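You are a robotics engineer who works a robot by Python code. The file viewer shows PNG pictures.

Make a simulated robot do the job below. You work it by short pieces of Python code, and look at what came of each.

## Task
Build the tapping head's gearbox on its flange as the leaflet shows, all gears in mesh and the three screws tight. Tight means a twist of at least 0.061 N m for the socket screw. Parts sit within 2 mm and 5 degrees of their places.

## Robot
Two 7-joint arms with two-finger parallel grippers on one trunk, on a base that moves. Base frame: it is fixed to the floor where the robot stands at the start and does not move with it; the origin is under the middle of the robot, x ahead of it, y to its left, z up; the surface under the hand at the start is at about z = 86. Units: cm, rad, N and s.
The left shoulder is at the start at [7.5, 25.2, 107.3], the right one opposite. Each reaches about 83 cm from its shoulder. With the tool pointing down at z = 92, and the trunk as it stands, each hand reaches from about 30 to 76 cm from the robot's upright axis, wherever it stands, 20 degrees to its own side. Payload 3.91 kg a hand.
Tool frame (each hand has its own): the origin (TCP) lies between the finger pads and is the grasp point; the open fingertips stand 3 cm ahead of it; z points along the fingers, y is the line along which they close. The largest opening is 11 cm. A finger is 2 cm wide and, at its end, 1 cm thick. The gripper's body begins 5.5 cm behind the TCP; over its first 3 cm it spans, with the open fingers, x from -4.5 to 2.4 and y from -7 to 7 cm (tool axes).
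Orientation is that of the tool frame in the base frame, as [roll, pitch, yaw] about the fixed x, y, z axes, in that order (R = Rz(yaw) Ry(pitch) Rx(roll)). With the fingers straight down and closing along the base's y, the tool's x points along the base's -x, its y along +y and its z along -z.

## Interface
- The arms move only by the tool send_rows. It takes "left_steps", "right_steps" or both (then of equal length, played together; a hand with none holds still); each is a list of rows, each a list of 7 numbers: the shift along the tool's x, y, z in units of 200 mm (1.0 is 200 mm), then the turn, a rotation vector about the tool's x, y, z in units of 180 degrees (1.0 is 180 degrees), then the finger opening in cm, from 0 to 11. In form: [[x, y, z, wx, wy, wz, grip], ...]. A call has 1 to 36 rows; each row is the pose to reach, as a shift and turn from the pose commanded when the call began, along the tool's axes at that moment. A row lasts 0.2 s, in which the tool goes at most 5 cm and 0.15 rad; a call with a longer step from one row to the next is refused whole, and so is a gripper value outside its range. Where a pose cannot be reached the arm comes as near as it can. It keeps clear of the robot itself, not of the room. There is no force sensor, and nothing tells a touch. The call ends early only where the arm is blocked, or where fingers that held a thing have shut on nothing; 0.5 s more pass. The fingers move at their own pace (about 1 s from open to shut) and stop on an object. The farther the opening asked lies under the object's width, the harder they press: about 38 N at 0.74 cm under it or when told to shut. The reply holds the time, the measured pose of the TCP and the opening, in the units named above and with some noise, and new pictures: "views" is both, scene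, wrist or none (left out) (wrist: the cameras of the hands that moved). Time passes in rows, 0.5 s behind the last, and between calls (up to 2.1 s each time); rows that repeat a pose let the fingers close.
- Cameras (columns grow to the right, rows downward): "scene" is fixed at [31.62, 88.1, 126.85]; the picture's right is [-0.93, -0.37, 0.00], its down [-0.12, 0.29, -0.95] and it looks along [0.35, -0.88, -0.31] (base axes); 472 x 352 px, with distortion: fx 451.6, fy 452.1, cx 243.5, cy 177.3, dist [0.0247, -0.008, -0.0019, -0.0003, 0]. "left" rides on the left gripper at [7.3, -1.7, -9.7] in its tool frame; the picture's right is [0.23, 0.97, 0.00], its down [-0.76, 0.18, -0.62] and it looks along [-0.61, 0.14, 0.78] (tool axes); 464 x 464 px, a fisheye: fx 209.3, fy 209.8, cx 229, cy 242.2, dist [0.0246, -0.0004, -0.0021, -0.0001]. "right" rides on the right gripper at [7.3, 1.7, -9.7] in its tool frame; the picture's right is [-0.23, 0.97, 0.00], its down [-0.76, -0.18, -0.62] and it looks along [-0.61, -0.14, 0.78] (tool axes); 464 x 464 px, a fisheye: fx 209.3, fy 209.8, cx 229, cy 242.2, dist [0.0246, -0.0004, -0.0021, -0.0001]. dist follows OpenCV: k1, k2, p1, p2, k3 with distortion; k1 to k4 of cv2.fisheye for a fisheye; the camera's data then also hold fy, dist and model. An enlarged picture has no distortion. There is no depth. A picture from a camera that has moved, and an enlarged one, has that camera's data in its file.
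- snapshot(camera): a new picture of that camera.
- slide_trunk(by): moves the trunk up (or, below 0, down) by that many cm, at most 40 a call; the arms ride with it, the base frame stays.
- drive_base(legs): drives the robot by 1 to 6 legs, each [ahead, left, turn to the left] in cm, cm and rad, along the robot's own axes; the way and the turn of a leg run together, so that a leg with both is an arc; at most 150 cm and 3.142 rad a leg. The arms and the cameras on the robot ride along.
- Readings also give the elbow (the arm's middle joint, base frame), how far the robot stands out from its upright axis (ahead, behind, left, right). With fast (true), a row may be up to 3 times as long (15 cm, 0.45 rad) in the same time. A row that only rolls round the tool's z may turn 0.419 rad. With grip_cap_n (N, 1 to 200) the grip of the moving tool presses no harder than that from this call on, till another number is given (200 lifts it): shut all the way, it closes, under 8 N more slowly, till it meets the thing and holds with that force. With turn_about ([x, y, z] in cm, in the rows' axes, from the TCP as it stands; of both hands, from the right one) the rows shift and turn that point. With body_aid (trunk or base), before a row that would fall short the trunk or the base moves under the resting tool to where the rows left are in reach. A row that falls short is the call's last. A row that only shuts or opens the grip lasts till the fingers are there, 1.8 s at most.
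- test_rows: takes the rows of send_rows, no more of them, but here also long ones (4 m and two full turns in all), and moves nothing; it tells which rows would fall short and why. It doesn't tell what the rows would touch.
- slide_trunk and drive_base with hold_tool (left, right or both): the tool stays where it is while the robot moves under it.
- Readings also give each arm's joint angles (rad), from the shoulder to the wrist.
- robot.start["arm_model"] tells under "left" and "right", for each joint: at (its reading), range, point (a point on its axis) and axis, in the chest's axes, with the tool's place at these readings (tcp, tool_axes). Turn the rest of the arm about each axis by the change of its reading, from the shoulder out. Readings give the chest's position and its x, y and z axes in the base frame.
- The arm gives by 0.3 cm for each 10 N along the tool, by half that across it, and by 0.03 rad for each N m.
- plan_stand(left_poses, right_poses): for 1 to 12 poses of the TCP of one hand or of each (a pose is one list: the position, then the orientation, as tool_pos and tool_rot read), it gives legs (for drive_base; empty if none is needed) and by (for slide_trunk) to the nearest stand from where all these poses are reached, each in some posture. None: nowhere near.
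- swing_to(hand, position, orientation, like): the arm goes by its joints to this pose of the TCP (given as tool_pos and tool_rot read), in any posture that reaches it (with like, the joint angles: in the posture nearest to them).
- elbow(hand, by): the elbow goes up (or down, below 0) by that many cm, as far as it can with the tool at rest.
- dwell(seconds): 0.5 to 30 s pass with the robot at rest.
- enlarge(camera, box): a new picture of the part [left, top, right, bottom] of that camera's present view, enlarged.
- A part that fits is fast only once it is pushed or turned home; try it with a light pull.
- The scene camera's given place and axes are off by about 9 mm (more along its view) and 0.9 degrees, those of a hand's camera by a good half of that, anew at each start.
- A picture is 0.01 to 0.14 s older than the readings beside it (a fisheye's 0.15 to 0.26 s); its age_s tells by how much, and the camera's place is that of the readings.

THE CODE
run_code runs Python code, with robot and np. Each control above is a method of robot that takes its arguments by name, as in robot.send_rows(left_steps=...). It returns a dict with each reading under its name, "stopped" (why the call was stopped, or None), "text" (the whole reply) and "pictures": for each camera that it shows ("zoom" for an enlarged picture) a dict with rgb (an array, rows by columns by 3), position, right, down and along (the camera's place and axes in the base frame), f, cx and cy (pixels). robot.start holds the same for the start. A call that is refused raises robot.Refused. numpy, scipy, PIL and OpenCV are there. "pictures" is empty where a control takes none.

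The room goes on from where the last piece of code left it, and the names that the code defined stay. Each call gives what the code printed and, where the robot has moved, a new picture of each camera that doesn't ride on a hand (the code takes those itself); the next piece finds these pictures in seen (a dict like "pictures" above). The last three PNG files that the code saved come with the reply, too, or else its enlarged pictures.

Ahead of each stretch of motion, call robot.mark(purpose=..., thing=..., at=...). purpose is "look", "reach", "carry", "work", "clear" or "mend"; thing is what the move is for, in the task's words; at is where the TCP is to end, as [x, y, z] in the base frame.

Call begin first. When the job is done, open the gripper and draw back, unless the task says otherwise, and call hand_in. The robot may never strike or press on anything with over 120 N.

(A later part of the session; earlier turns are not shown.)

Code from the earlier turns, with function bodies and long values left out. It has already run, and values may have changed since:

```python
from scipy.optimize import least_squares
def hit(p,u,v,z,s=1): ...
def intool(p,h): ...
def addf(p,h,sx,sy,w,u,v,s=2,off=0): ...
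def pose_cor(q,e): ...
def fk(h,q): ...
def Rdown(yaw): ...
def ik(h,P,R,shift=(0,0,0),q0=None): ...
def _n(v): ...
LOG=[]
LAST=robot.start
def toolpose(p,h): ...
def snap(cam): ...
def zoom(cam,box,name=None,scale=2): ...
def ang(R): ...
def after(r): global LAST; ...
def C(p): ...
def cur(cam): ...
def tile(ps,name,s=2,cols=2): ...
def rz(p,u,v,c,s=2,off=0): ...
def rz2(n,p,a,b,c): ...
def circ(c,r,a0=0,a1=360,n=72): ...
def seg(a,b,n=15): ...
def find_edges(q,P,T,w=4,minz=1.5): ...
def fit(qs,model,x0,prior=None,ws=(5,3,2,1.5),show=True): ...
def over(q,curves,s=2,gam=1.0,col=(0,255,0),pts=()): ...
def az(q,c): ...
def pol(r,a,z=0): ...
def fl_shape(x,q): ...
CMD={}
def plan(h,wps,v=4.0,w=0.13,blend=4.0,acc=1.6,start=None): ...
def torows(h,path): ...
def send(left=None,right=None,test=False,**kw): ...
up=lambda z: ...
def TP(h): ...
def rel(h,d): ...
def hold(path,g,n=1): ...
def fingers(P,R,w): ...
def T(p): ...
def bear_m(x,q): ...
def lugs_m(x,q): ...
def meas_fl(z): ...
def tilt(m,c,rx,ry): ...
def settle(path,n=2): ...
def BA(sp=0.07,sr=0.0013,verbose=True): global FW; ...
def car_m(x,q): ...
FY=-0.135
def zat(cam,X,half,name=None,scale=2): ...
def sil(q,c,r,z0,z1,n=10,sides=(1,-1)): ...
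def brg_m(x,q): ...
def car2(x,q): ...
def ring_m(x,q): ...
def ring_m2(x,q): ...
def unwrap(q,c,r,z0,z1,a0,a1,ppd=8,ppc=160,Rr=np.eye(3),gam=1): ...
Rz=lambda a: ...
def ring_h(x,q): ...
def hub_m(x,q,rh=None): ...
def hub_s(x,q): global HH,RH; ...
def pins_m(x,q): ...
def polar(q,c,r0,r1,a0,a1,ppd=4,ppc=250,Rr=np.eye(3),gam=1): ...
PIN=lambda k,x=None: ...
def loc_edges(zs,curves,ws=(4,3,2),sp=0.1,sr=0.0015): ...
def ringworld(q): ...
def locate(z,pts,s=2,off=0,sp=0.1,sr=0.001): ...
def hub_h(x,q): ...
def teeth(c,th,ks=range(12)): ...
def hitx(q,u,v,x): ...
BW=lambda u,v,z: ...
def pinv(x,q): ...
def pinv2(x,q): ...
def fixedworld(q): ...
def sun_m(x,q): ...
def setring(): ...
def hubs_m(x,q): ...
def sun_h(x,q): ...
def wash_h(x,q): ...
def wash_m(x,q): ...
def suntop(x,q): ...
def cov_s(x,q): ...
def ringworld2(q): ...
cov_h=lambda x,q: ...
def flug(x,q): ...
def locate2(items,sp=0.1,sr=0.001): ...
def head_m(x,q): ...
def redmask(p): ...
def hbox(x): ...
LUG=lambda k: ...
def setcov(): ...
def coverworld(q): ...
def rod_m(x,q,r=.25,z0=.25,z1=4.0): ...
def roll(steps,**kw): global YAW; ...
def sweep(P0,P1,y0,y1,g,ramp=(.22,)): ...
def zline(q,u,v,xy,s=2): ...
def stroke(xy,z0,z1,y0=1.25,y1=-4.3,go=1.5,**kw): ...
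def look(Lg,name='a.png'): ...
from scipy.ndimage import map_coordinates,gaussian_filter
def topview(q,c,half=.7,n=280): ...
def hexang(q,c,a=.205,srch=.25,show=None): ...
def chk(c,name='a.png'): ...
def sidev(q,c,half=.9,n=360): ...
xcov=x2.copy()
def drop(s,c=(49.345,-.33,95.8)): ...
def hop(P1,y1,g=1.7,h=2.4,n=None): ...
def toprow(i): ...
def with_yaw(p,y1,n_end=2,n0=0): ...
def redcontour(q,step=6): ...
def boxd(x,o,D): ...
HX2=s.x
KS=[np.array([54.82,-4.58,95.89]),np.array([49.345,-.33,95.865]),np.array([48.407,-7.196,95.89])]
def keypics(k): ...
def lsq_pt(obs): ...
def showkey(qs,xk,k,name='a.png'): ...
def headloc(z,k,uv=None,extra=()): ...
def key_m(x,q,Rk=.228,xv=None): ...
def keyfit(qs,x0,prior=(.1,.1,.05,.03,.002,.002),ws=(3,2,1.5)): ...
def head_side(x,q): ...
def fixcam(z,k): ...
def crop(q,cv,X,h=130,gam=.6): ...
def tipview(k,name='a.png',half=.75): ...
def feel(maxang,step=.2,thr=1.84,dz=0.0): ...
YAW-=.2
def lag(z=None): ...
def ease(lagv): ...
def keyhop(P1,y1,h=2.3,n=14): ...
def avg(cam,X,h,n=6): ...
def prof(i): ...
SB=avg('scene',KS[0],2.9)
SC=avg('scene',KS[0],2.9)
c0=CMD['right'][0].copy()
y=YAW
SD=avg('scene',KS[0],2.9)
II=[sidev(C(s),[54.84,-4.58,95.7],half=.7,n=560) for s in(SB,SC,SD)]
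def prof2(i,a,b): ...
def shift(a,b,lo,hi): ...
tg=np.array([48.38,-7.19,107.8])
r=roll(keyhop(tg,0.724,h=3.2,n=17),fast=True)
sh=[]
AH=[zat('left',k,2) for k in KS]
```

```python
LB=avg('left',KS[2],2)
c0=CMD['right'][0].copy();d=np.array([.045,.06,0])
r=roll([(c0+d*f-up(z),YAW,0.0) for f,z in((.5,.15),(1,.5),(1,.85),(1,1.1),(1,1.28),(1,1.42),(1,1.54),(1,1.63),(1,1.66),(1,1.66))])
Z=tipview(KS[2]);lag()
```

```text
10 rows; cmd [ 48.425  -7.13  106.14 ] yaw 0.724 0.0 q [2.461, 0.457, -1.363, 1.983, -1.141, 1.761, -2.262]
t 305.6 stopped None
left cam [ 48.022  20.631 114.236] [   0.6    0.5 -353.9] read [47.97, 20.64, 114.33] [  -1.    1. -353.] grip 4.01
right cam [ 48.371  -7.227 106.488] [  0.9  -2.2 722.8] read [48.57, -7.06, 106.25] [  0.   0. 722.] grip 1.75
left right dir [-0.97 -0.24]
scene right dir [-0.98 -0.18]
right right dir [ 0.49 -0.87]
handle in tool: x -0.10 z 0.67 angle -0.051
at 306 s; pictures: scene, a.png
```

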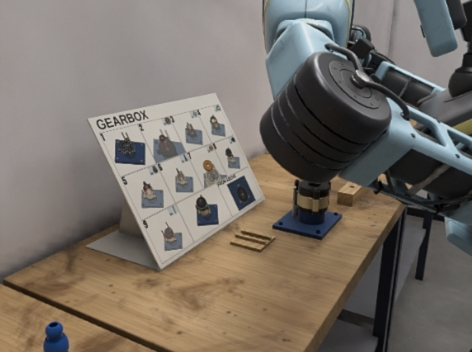

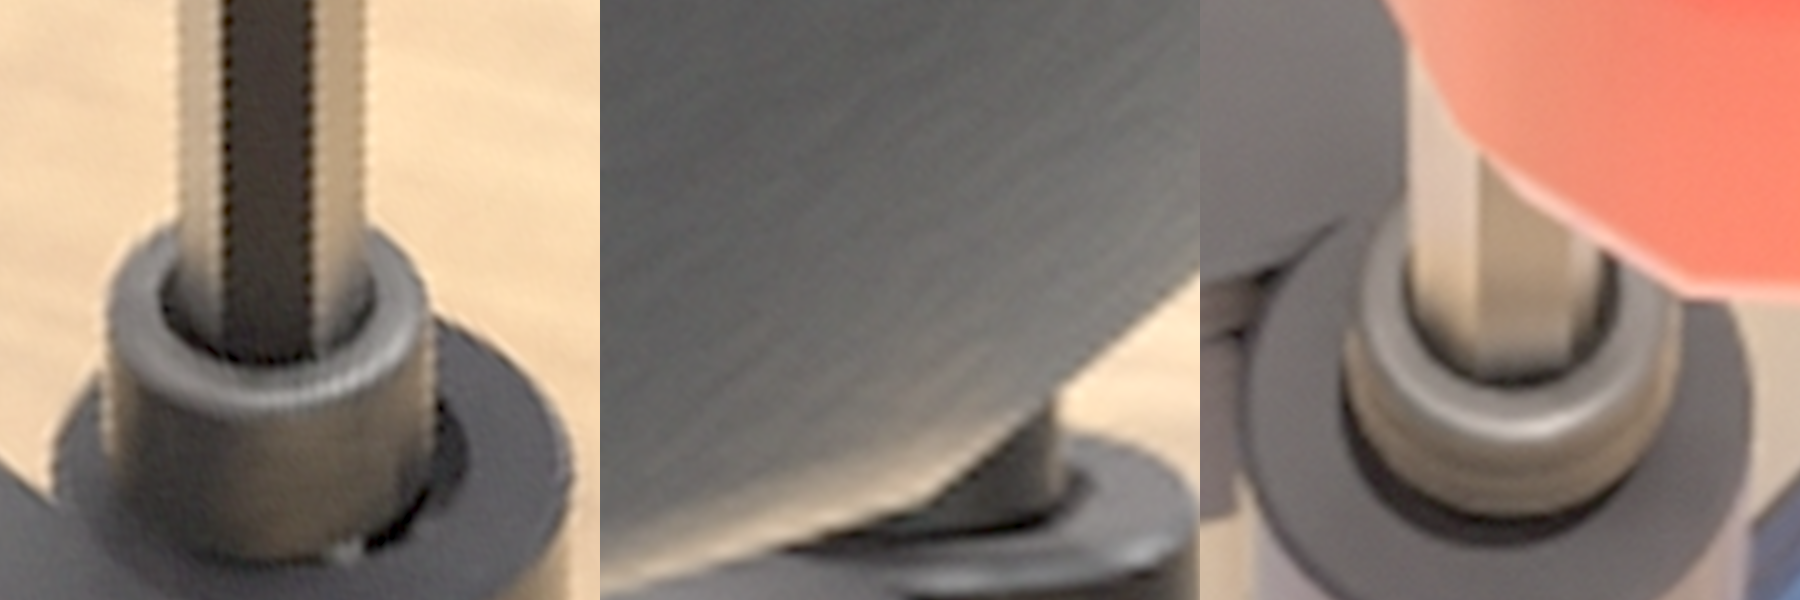

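```python
c0=CMD['right'][0].copy()
robot.mark(purpose='work',thing='first screw',at=(c0-up(.06)).tolist())
r=roll(sweep(c0,c0+[-.03,-.05,-.05],YAW,YAW-3.8,0.0,ramp=(.14,.28)),grip_cap_n=10)
if r['right_grip_width']<2.05 and not r['stopped']: r=feel(1.35,step=.27,thr=2.08)
Z=tipview(KS[2]);lg=lag();print(LAST['right_joint angles'])
```

```text
12 rows; cmd [ 48.395  -7.18  106.09 ] yaw -3.076 0.0 q [2.665, 0.475, -1.59, 1.986, -1.037, 1.585, 1.445]
t 308.5 stopped None
left cam [ 47.865  20.488 114.204] [  -0.2   -1.9 -353.2] read [47.99, 20.61, 114.18] [  -1.    1. -353.] grip 4.01
right cam [ 48.368  -7.168 106.339] [   -1.2    -1.3 -3076.8] read [48.42, -7.22, 106.32] [    1.    -1. -3075.] grip 1.77
t 309.3 turned 0.27 read yaw 2.944 grip 1.81 z 106.31 None
t 310.1 turned 0.54 read yaw 2.670 grip 1.95 z 106.29 None
t 310.9 turned 0.81 read yaw 2.403 grip 2.16 z 106.35 None
left right dir [-0.97 -0.25]
scene right dir [-0.98 -0.18]
right right dir [0.82 0.57]
handle in tool: x 0.05 z 0.15 angle -0.202
[2.702, 0.476, -1.628, 1.99, -1.018, 1.557, 2.238]
at 311 s; pictures: scene, a.png
```

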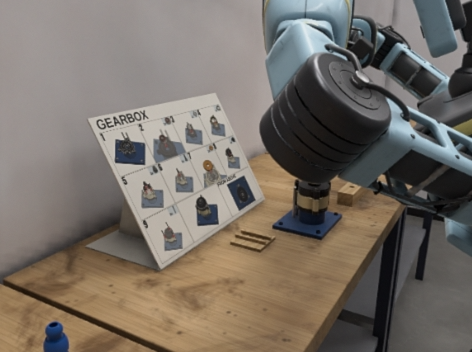

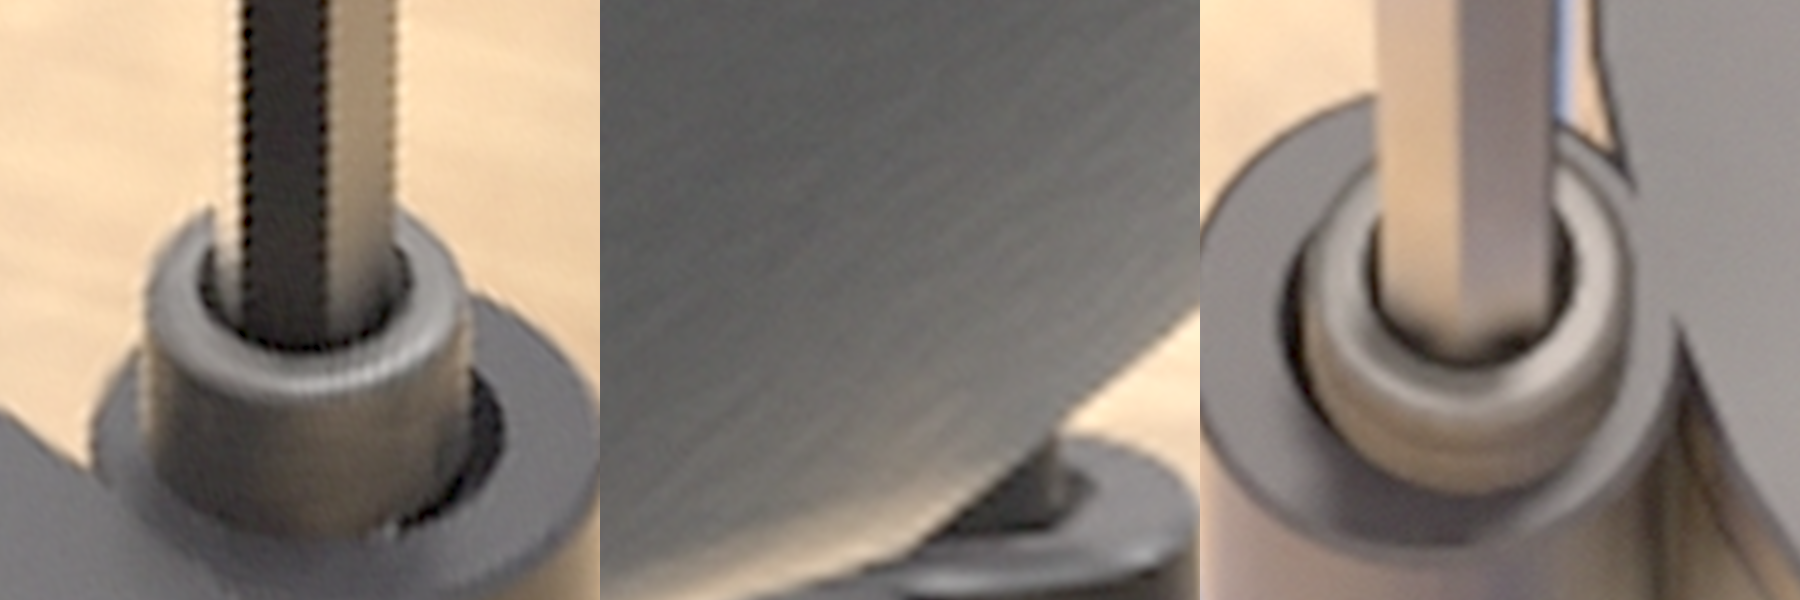

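```python
c0=CMD['right'][0].copy();y=YAW
r=roll([(c0,y+a,0.0) for a in(.06,.13,.2,.26,.31)])
r=roll([(c0+up(.06),YAW+.02,0.0),(c0+up(.14),YAW+.03,0.0)],grip_cap_n=25)
assert r['right_grip_width']<1.77
c0=CMD['right'][0].copy();tg=np.array([42.48,-42.13,100.7])
robot.mark(purpose='carry',thing='hex key',at=[42.48,-42.13,97.0])
p=settle(plan('right',[(c0+up(.8),None,None,.5),(c0+up(4),None,None),(tg+[.6,4,4.5],None,None),(tg+up(2.2),None,None),(tg,None,None,1.2)]),3)
r=roll(with_yaw(p,-0.135,n_end=5,n0=3),fast=True)
KH2=np.array([42.57,-42.25,89.33])
lag();Z=tipview(KH2+up(.4),half=1.2)
sh=[];AH=[zat('left',k,2) for k in KS];print([hexang(C(a),k-up(.05),show=sh) for a,k in zip(AH,KS)]);tile(sh,'b.png',s=1,cols=3)
```

```text
5 rows; cmd [ 48.395  -7.18  106.08 ] yaw -3.576 0.0 q [2.651, 0.475, -1.574, 1.988, -1.044, 1.599, 1.957]
t 312.2 stopped None
left cam [ 47.888  20.557 114.131] [   0.2   -0.1 -353.8] read [47.91, 20.49, 114.2] [  -1.    1. -353.] grip 4.01
right cam [ 48.401  -7.227 106.144] [   1.    -0.1 2705.7] read [48.35, -7.1, 106.31] [   1.    1. 2704.] grip 1.78
2 rows; cmd [ 48.395  -7.18  106.22 ] yaw -3.546 0.0 q [2.649, 0.476, -1.567, 1.988, -1.045, 1.604, 1.927]
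t 313.0 stopped None
left cam [ 47.877  20.558 114.13 ] [   0.2   -0.  -353.8] read [47.9, 20.49, 114.2] [  -1.    1. -353.] grip 4.01
right cam [ 48.425  -7.123 106.376] [   0.2   -0.7 2737.2] read [48.31, -7.09, 106.3] [   0.   -1. 2738.] grip 1.73
max roll/row 0.3628723404255321
19 rows; cmd [ 42.48 -42.13 100.7 ] yaw -0.135 0.0 q [2.238, 1.611, -1.23, 2.264, -1.269, 1.92, -2.3]
t 316.9 stopped None
left cam [ 47.878  20.558 114.13 ] [   0.3   -0.1 -353.8] read [47.9, 20.48, 114.2] [  -1.    1. -353.] grip 4.01
right cam [ 42.492 -42.122 100.866] [  -0.7   -0.5 -130.5] read [42.46, -41.99, 100.9] [  -0.    3. -135.] grip 1.73
handle in tool: x -0.13 z 0.37 angle -0.034
Traceback (most recent call last):
  File "code147", line 10, in <module>
    lag();Z=tipview(KH2+up(.4),half=1.2)
            ~~~~~~~^^^^^^^^^^^^^^^^^^^^^
  File "code131", line 6, in tipview
    zs=[zat('left',k+up(.4),2.0),zat('scene',k+up(.3),2.9),zat('right',k+up(.2),2)];out=[]
        ~~~^^^^^^^^^^^^^^^^^^^^^
  File "code40", line 11, in zat
    return zoom(cam,[max(0,uv[0]-hp),max(0,uv[1]-hv),min(W,uv[0]+hp),min(H,uv[1]+hv)],name,scale)
  File "code16", line 13, in zoom
    z=robot.enlarge(camera=cam,box=[int(round(b)) for b in box])['pictures']['zoom'];z['cam']=cam;z['stop']=STOP[cam]
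      ~~~~~~~~~~~~~^^^^^^^^^^^^^^^^^^^^^^^^^^^^^^^^^^^^^^^^^^^^^
Refused: -3 is not a number from 0 to 464
at 317 s; pictures: scene, 1009_zoom.png
```

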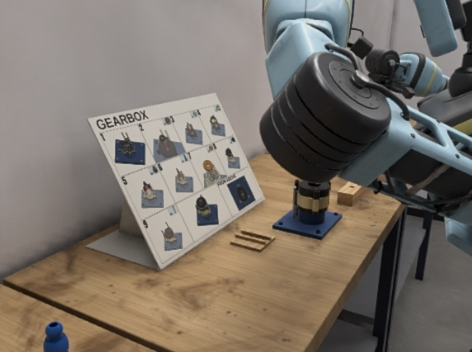

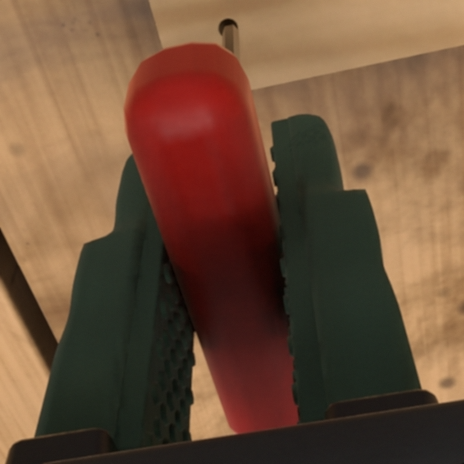

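```python
B60=zat('right',KH2+up(.4),2);S43=zat('scene',KH2+up(.5),4)
P,R=TP('right');tipn=P+R@np.array([-.07,-.045,10.7])
tile([over(C(B60),[circ(tipn,.228,0,360,18)],gam=.6,pts=[KH2]),over(C(S43),[],gam=.6,pts=[KH2])],'a.png',s=1)
sh=[];AH=[zat('left',k,2) for k in KS];print([hexang(C(a),k-up(.05),show=sh) for a,k in zip(AH,KS)]);tile(sh,'b.png',s=1,cols=3);print(tipn)
```

```text
[(np.float64(40.4), array([54.712, -4.493, 95.84 ]), np.float64(48.5)), (np.float64(49.6), array([49.264, -0.261, 95.815]), np.float64(44.8)), (np.float64(40.8), array([48.308, -7.097, 95.84 ]), np.float64(55.3))]
[ 42.561 -42.184  90.166]
at 317 s; pictures: a.png, b.png
```

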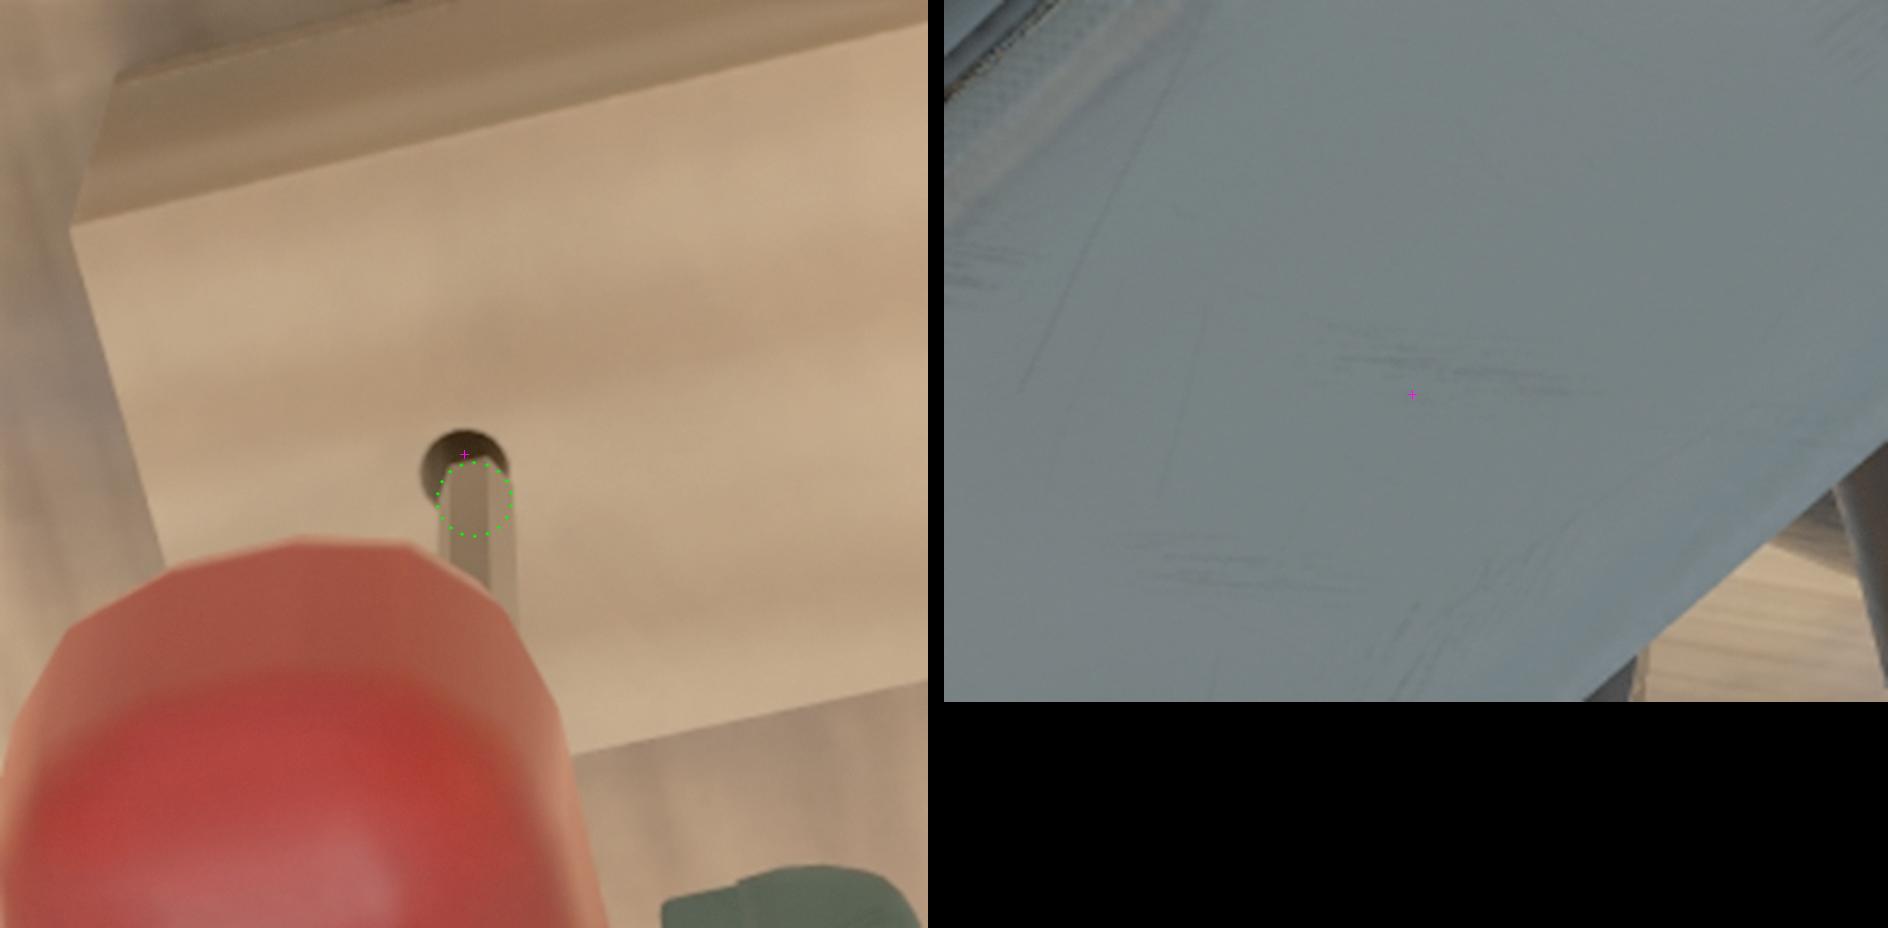

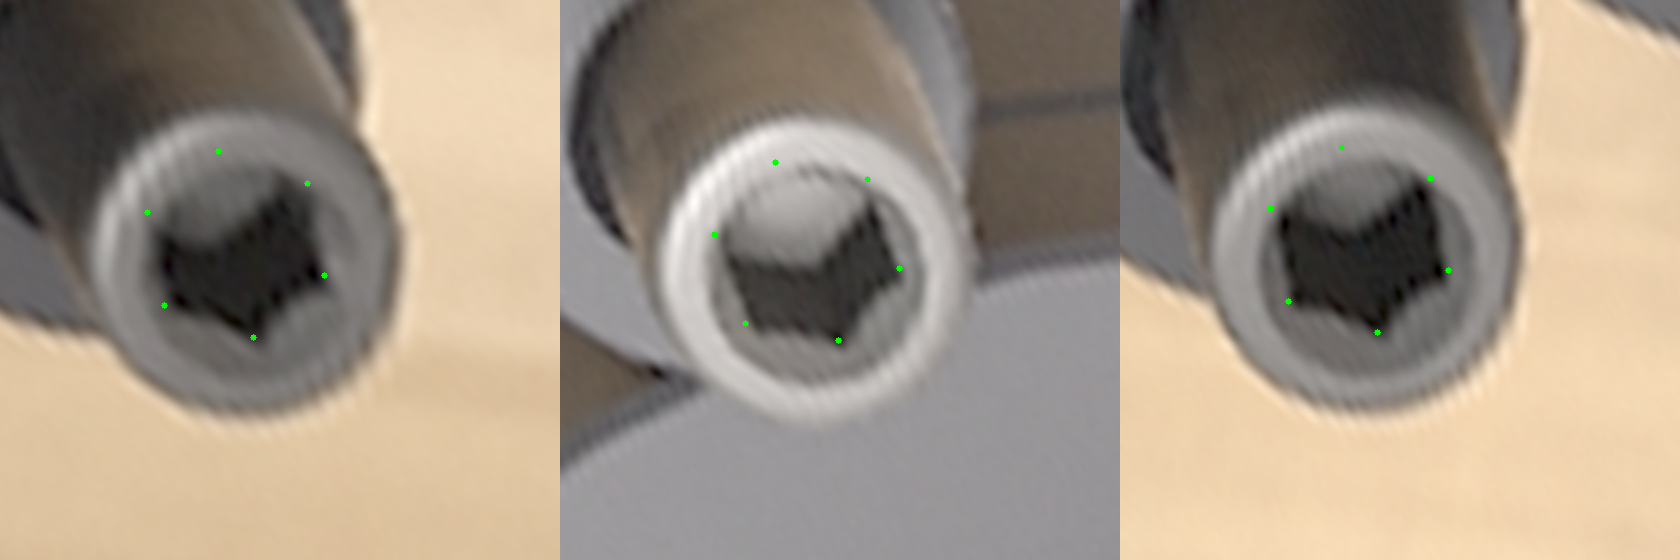

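```python
h=hit(C(B60),465,474,89.33,2);tp=hit(C(B60),475,492,90.13,2);d=(h-tp)*[1,1,0];print(h,tp,d)
c0=CMD['right'][0].copy()
r=roll([(c0+d*f-up(z),YAW,0.0) for f,z in((.6,.1),(1,.3),(1,.52),(1,.72),(1,.9),(1,1.05),(1,1.15),(1,1.15))])
B61=zat('right',KH2+up(.4),2);tile([over(C(B61),[],gam=.6)],'a.png',s=1)
```

```text
[ 42.689 -42.289  89.33 ] [ 42.533 -42.167  90.13 ] [ 0.155 -0.122 -0.   ]
8 rows; cmd [ 42.635 -42.252  99.55 ] yaw -0.135 0.0 q [2.211, 1.623, -1.248, 2.271, -1.297, 1.887, -2.316]
t 318.6 stopped None
left cam [ 47.886  20.558 114.119] [   0.3    0.  -353.8] read [47.91, 20.48, 114.19] [  -1.    1. -353.] grip 4.01
right cam [ 42.66  -42.271  99.634] [   1.7    0.2 -132.2] read [42.72, -42.28, 99.79] [   1.    3. -135.] grip 1.73
at 319 s; pictures: scene, a.png
```

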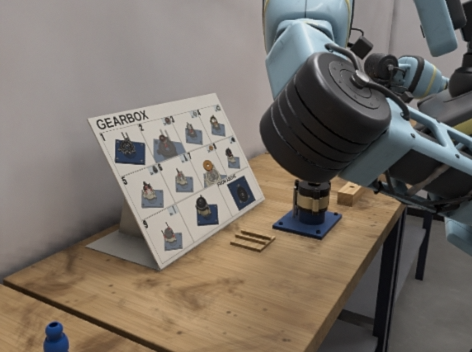

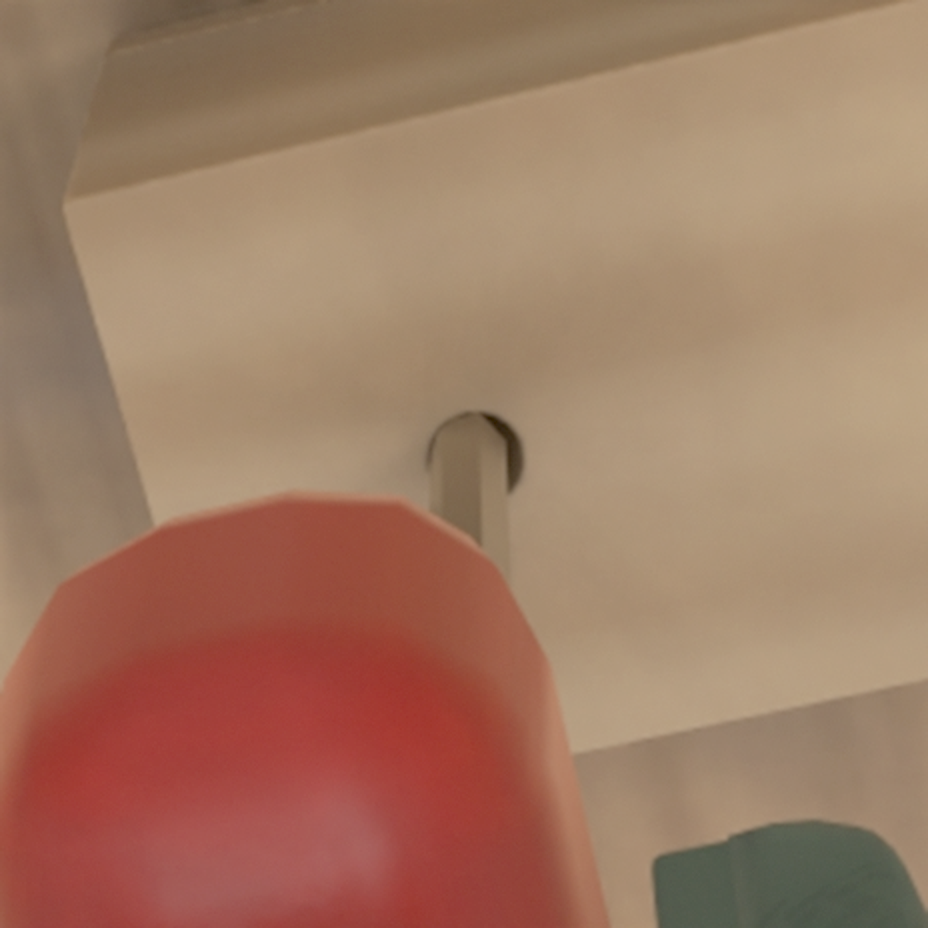

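```python
c0=CMD['right'][0].copy();tg=c0+np.array([0,.035,-2.62])
r=send(right=plan('right',[(tg,None,None)],v=.7))
zt=(r['right_tool_pos'][2]+LOG[-1][2][2])/2;print('z over cmd',zt-tg[2])
assert zt-tg[2]<.45 and not r['stopped']
end=tg+np.array([-1.5,1.0,12.0])
robot.mark(purpose='clear',thing='hex key',at=end.tolist())
R0=CMD['right'][1]
p=[(tg,R0,3.8)]+plan('right',[(tg+up(6),None,3.8,2.5),(end,None,4.0)],start=(tg,R0,3.8))
r=send(right=settle(p,1),grip_cap_n=200)
B62=zat('right',[42.6,-42.15,93],7);A70=zat('left',[50.9,-3.5,92.5],7.0);S50=zat('scene',[50.9,-4,93.5],6)
tile([over(C(B62),[],gam=.7),over(C(A70),[],gam=.6),over(C(S50),[],gam=.6),over(C(cur('left')),[],gam=.8)],'a.png',s=1)
```

```text
4 rows; cmd right [ 42.635 -42.217  96.93 ] [  -0.    0. -135.] 0.0
t 319.9 stopped None
left cam [ 47.877  20.558 114.13 ] [   0.3   -0.  -353.8] read [47.9, 20.48, 114.2] [  -1.    1. -353.] grip 4.01
right cam [ 42.687 -42.232  96.938] [   0.2   -1.1 -134.5] read [42.62, -42.29, 97.02] [  -0.    1. -135.] grip 1.73
z over cmd 0.048756603808044474
9 rows; cmd right [ 41.135 -41.217 108.93 ] [  -0.    0. -135.] 4.0
t 325.9 stopped None
left cam [ 47.87   20.565 114.114] [  -0.8   -0.4 -354.2] read [47.89, 20.49, 114.19] [  -2.    2. -353.] grip 4.01
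right cam [ 41.27  -41.293 109.17 ] [   0.1   -0.  -133.1] read [41.11, -41.32, 109.04] [  -0.    1. -135.] grip 3.84
at 326 s; pictures: scene, a.png
```

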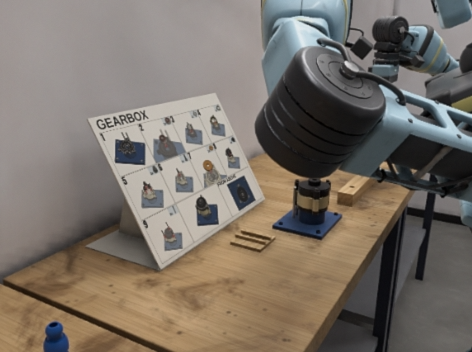

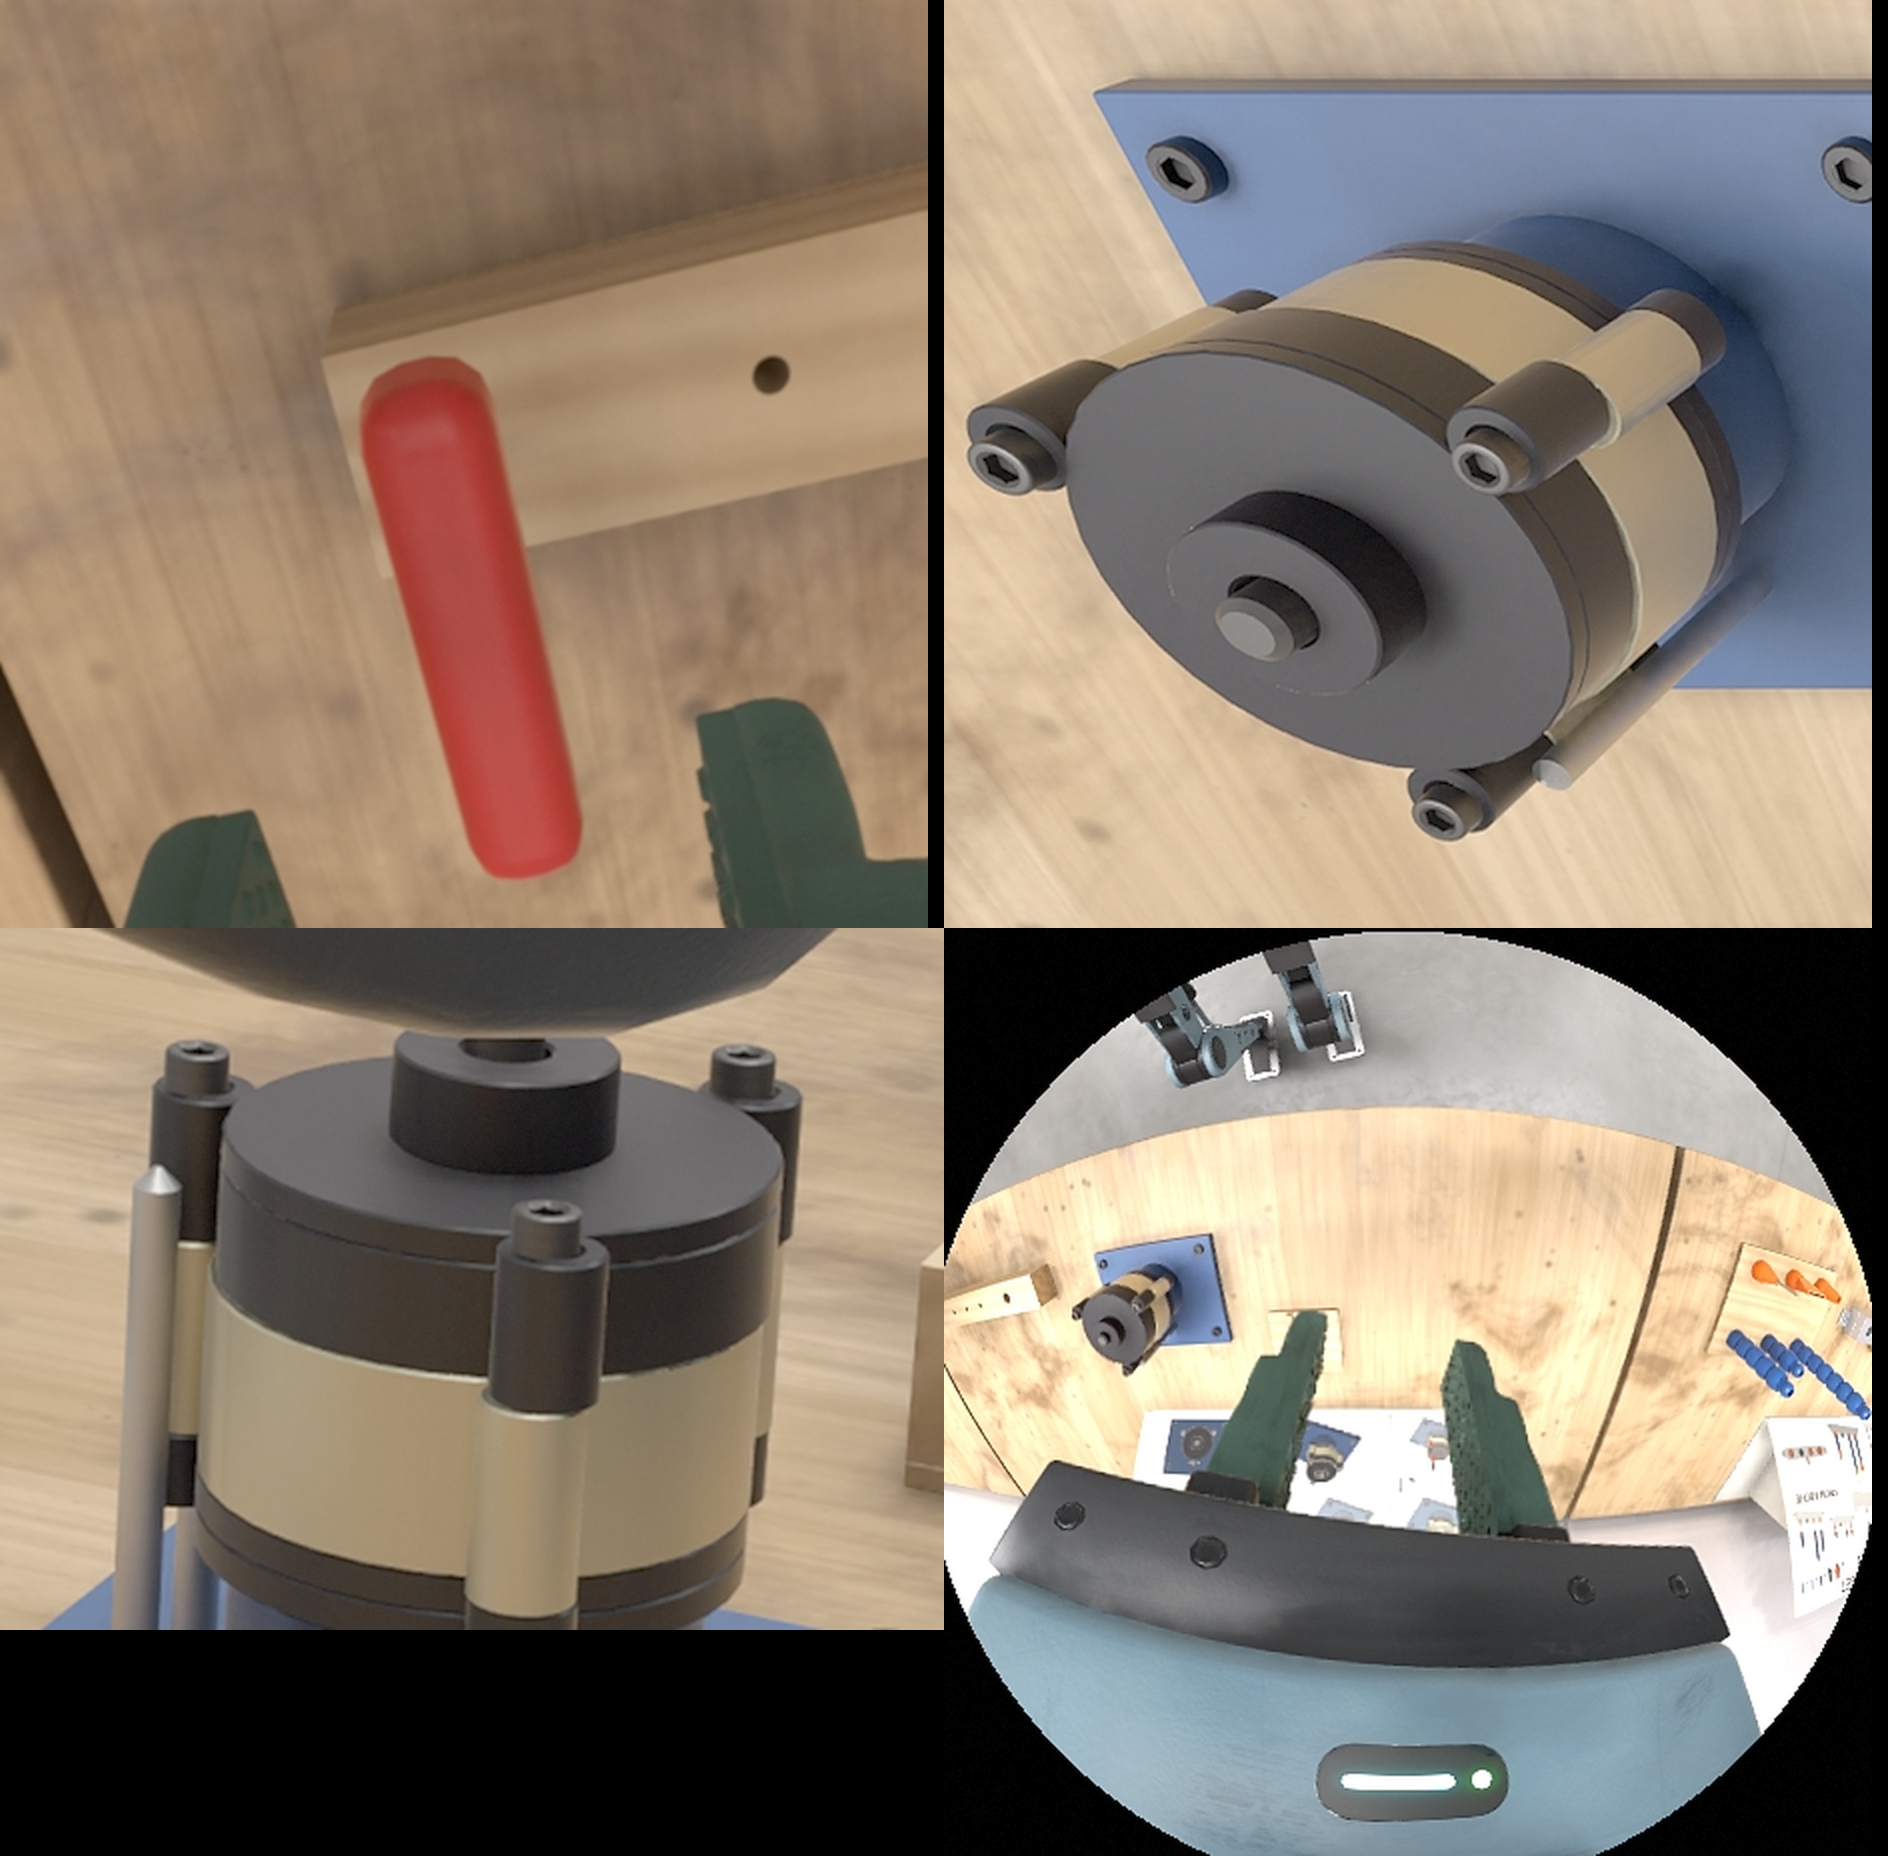

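```python
S51=avg('scene',[50.9,-4,94.5],5.0)
x2=fit([C(S51)],cov_h,xcov,prior=[.05,.05,.02,.03,.004,.004],ws=(3,2,1.5))
print('cover off screw circle centre',x2[:2]-np.mean(KS,0)[:2],'yaw deg',np.degrees(x2[3]-FY))
II=[sidev(C(avg('scene',k,2.9)),[k[0]+.02,k[1],95.7],half=.7,n=560) for k in KS]
for i in II:
    for z in (95.4,95.85): v=int(round((96.4-z)*400));i[v,:40]=(255,255,0);i[v,-40:]=(255,255,0)
tile(II,'a.png',s=1,cols=3)
q=C(B62);c=redcontour(q);D=np.array([_n(hit(q,u,v,90.,1)-q['position']) for u,v in c])
s=least_squares(lambda x:boxd(np.array(list(x)+list(HX2[4:8])+[0,0]),q['position'],D)/.03,HX2[:4],loss='soft_l1');print('key moved by',s.x-HX2[:4])
tile([over(C(cur('right')),[],gam=.8)],'b.png',s=1)
```

```text
fit [50.778 -4.021 95.386 -0.144 -0.001  0.002] n 122 med px 0.28
cover off screw circle centre [-0.08   0.015] yaw deg -0.5194680803461846
key moved by [ 0.209 -0.087  0.151  0.008]
at 326 s; pictures: a.png, b.png
```

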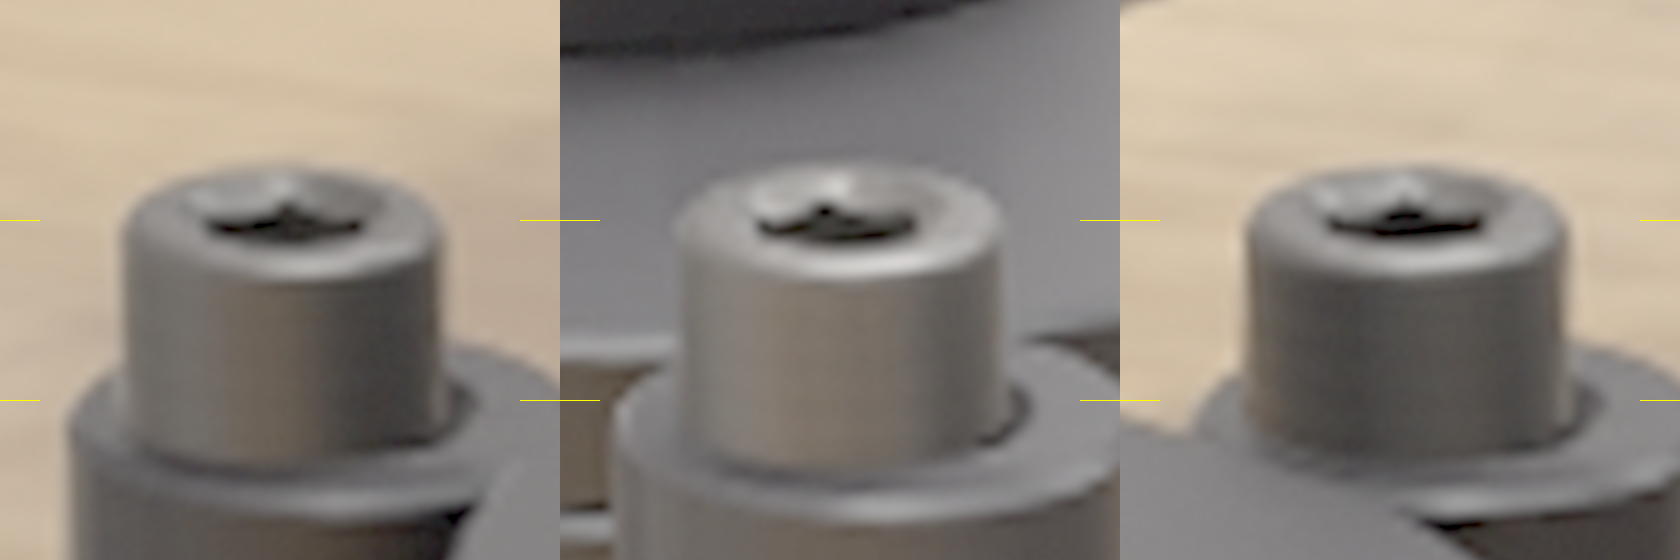

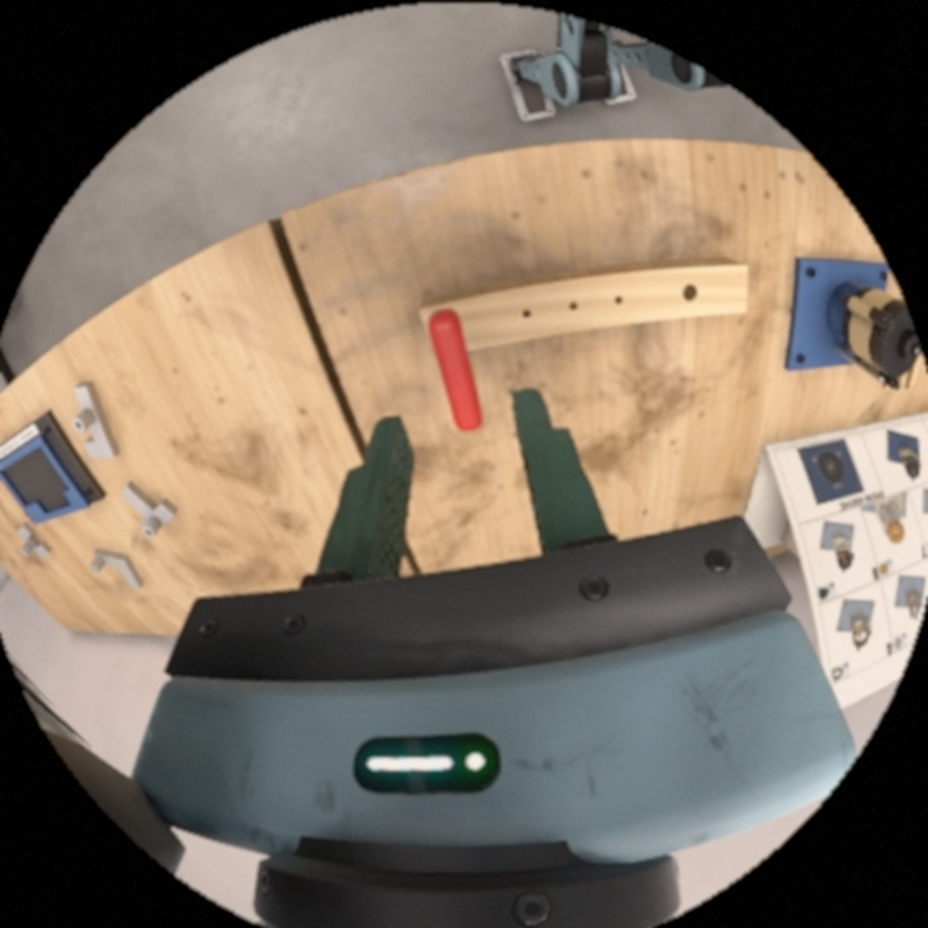

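Request:
hand_in()

```text
Handed in.
```

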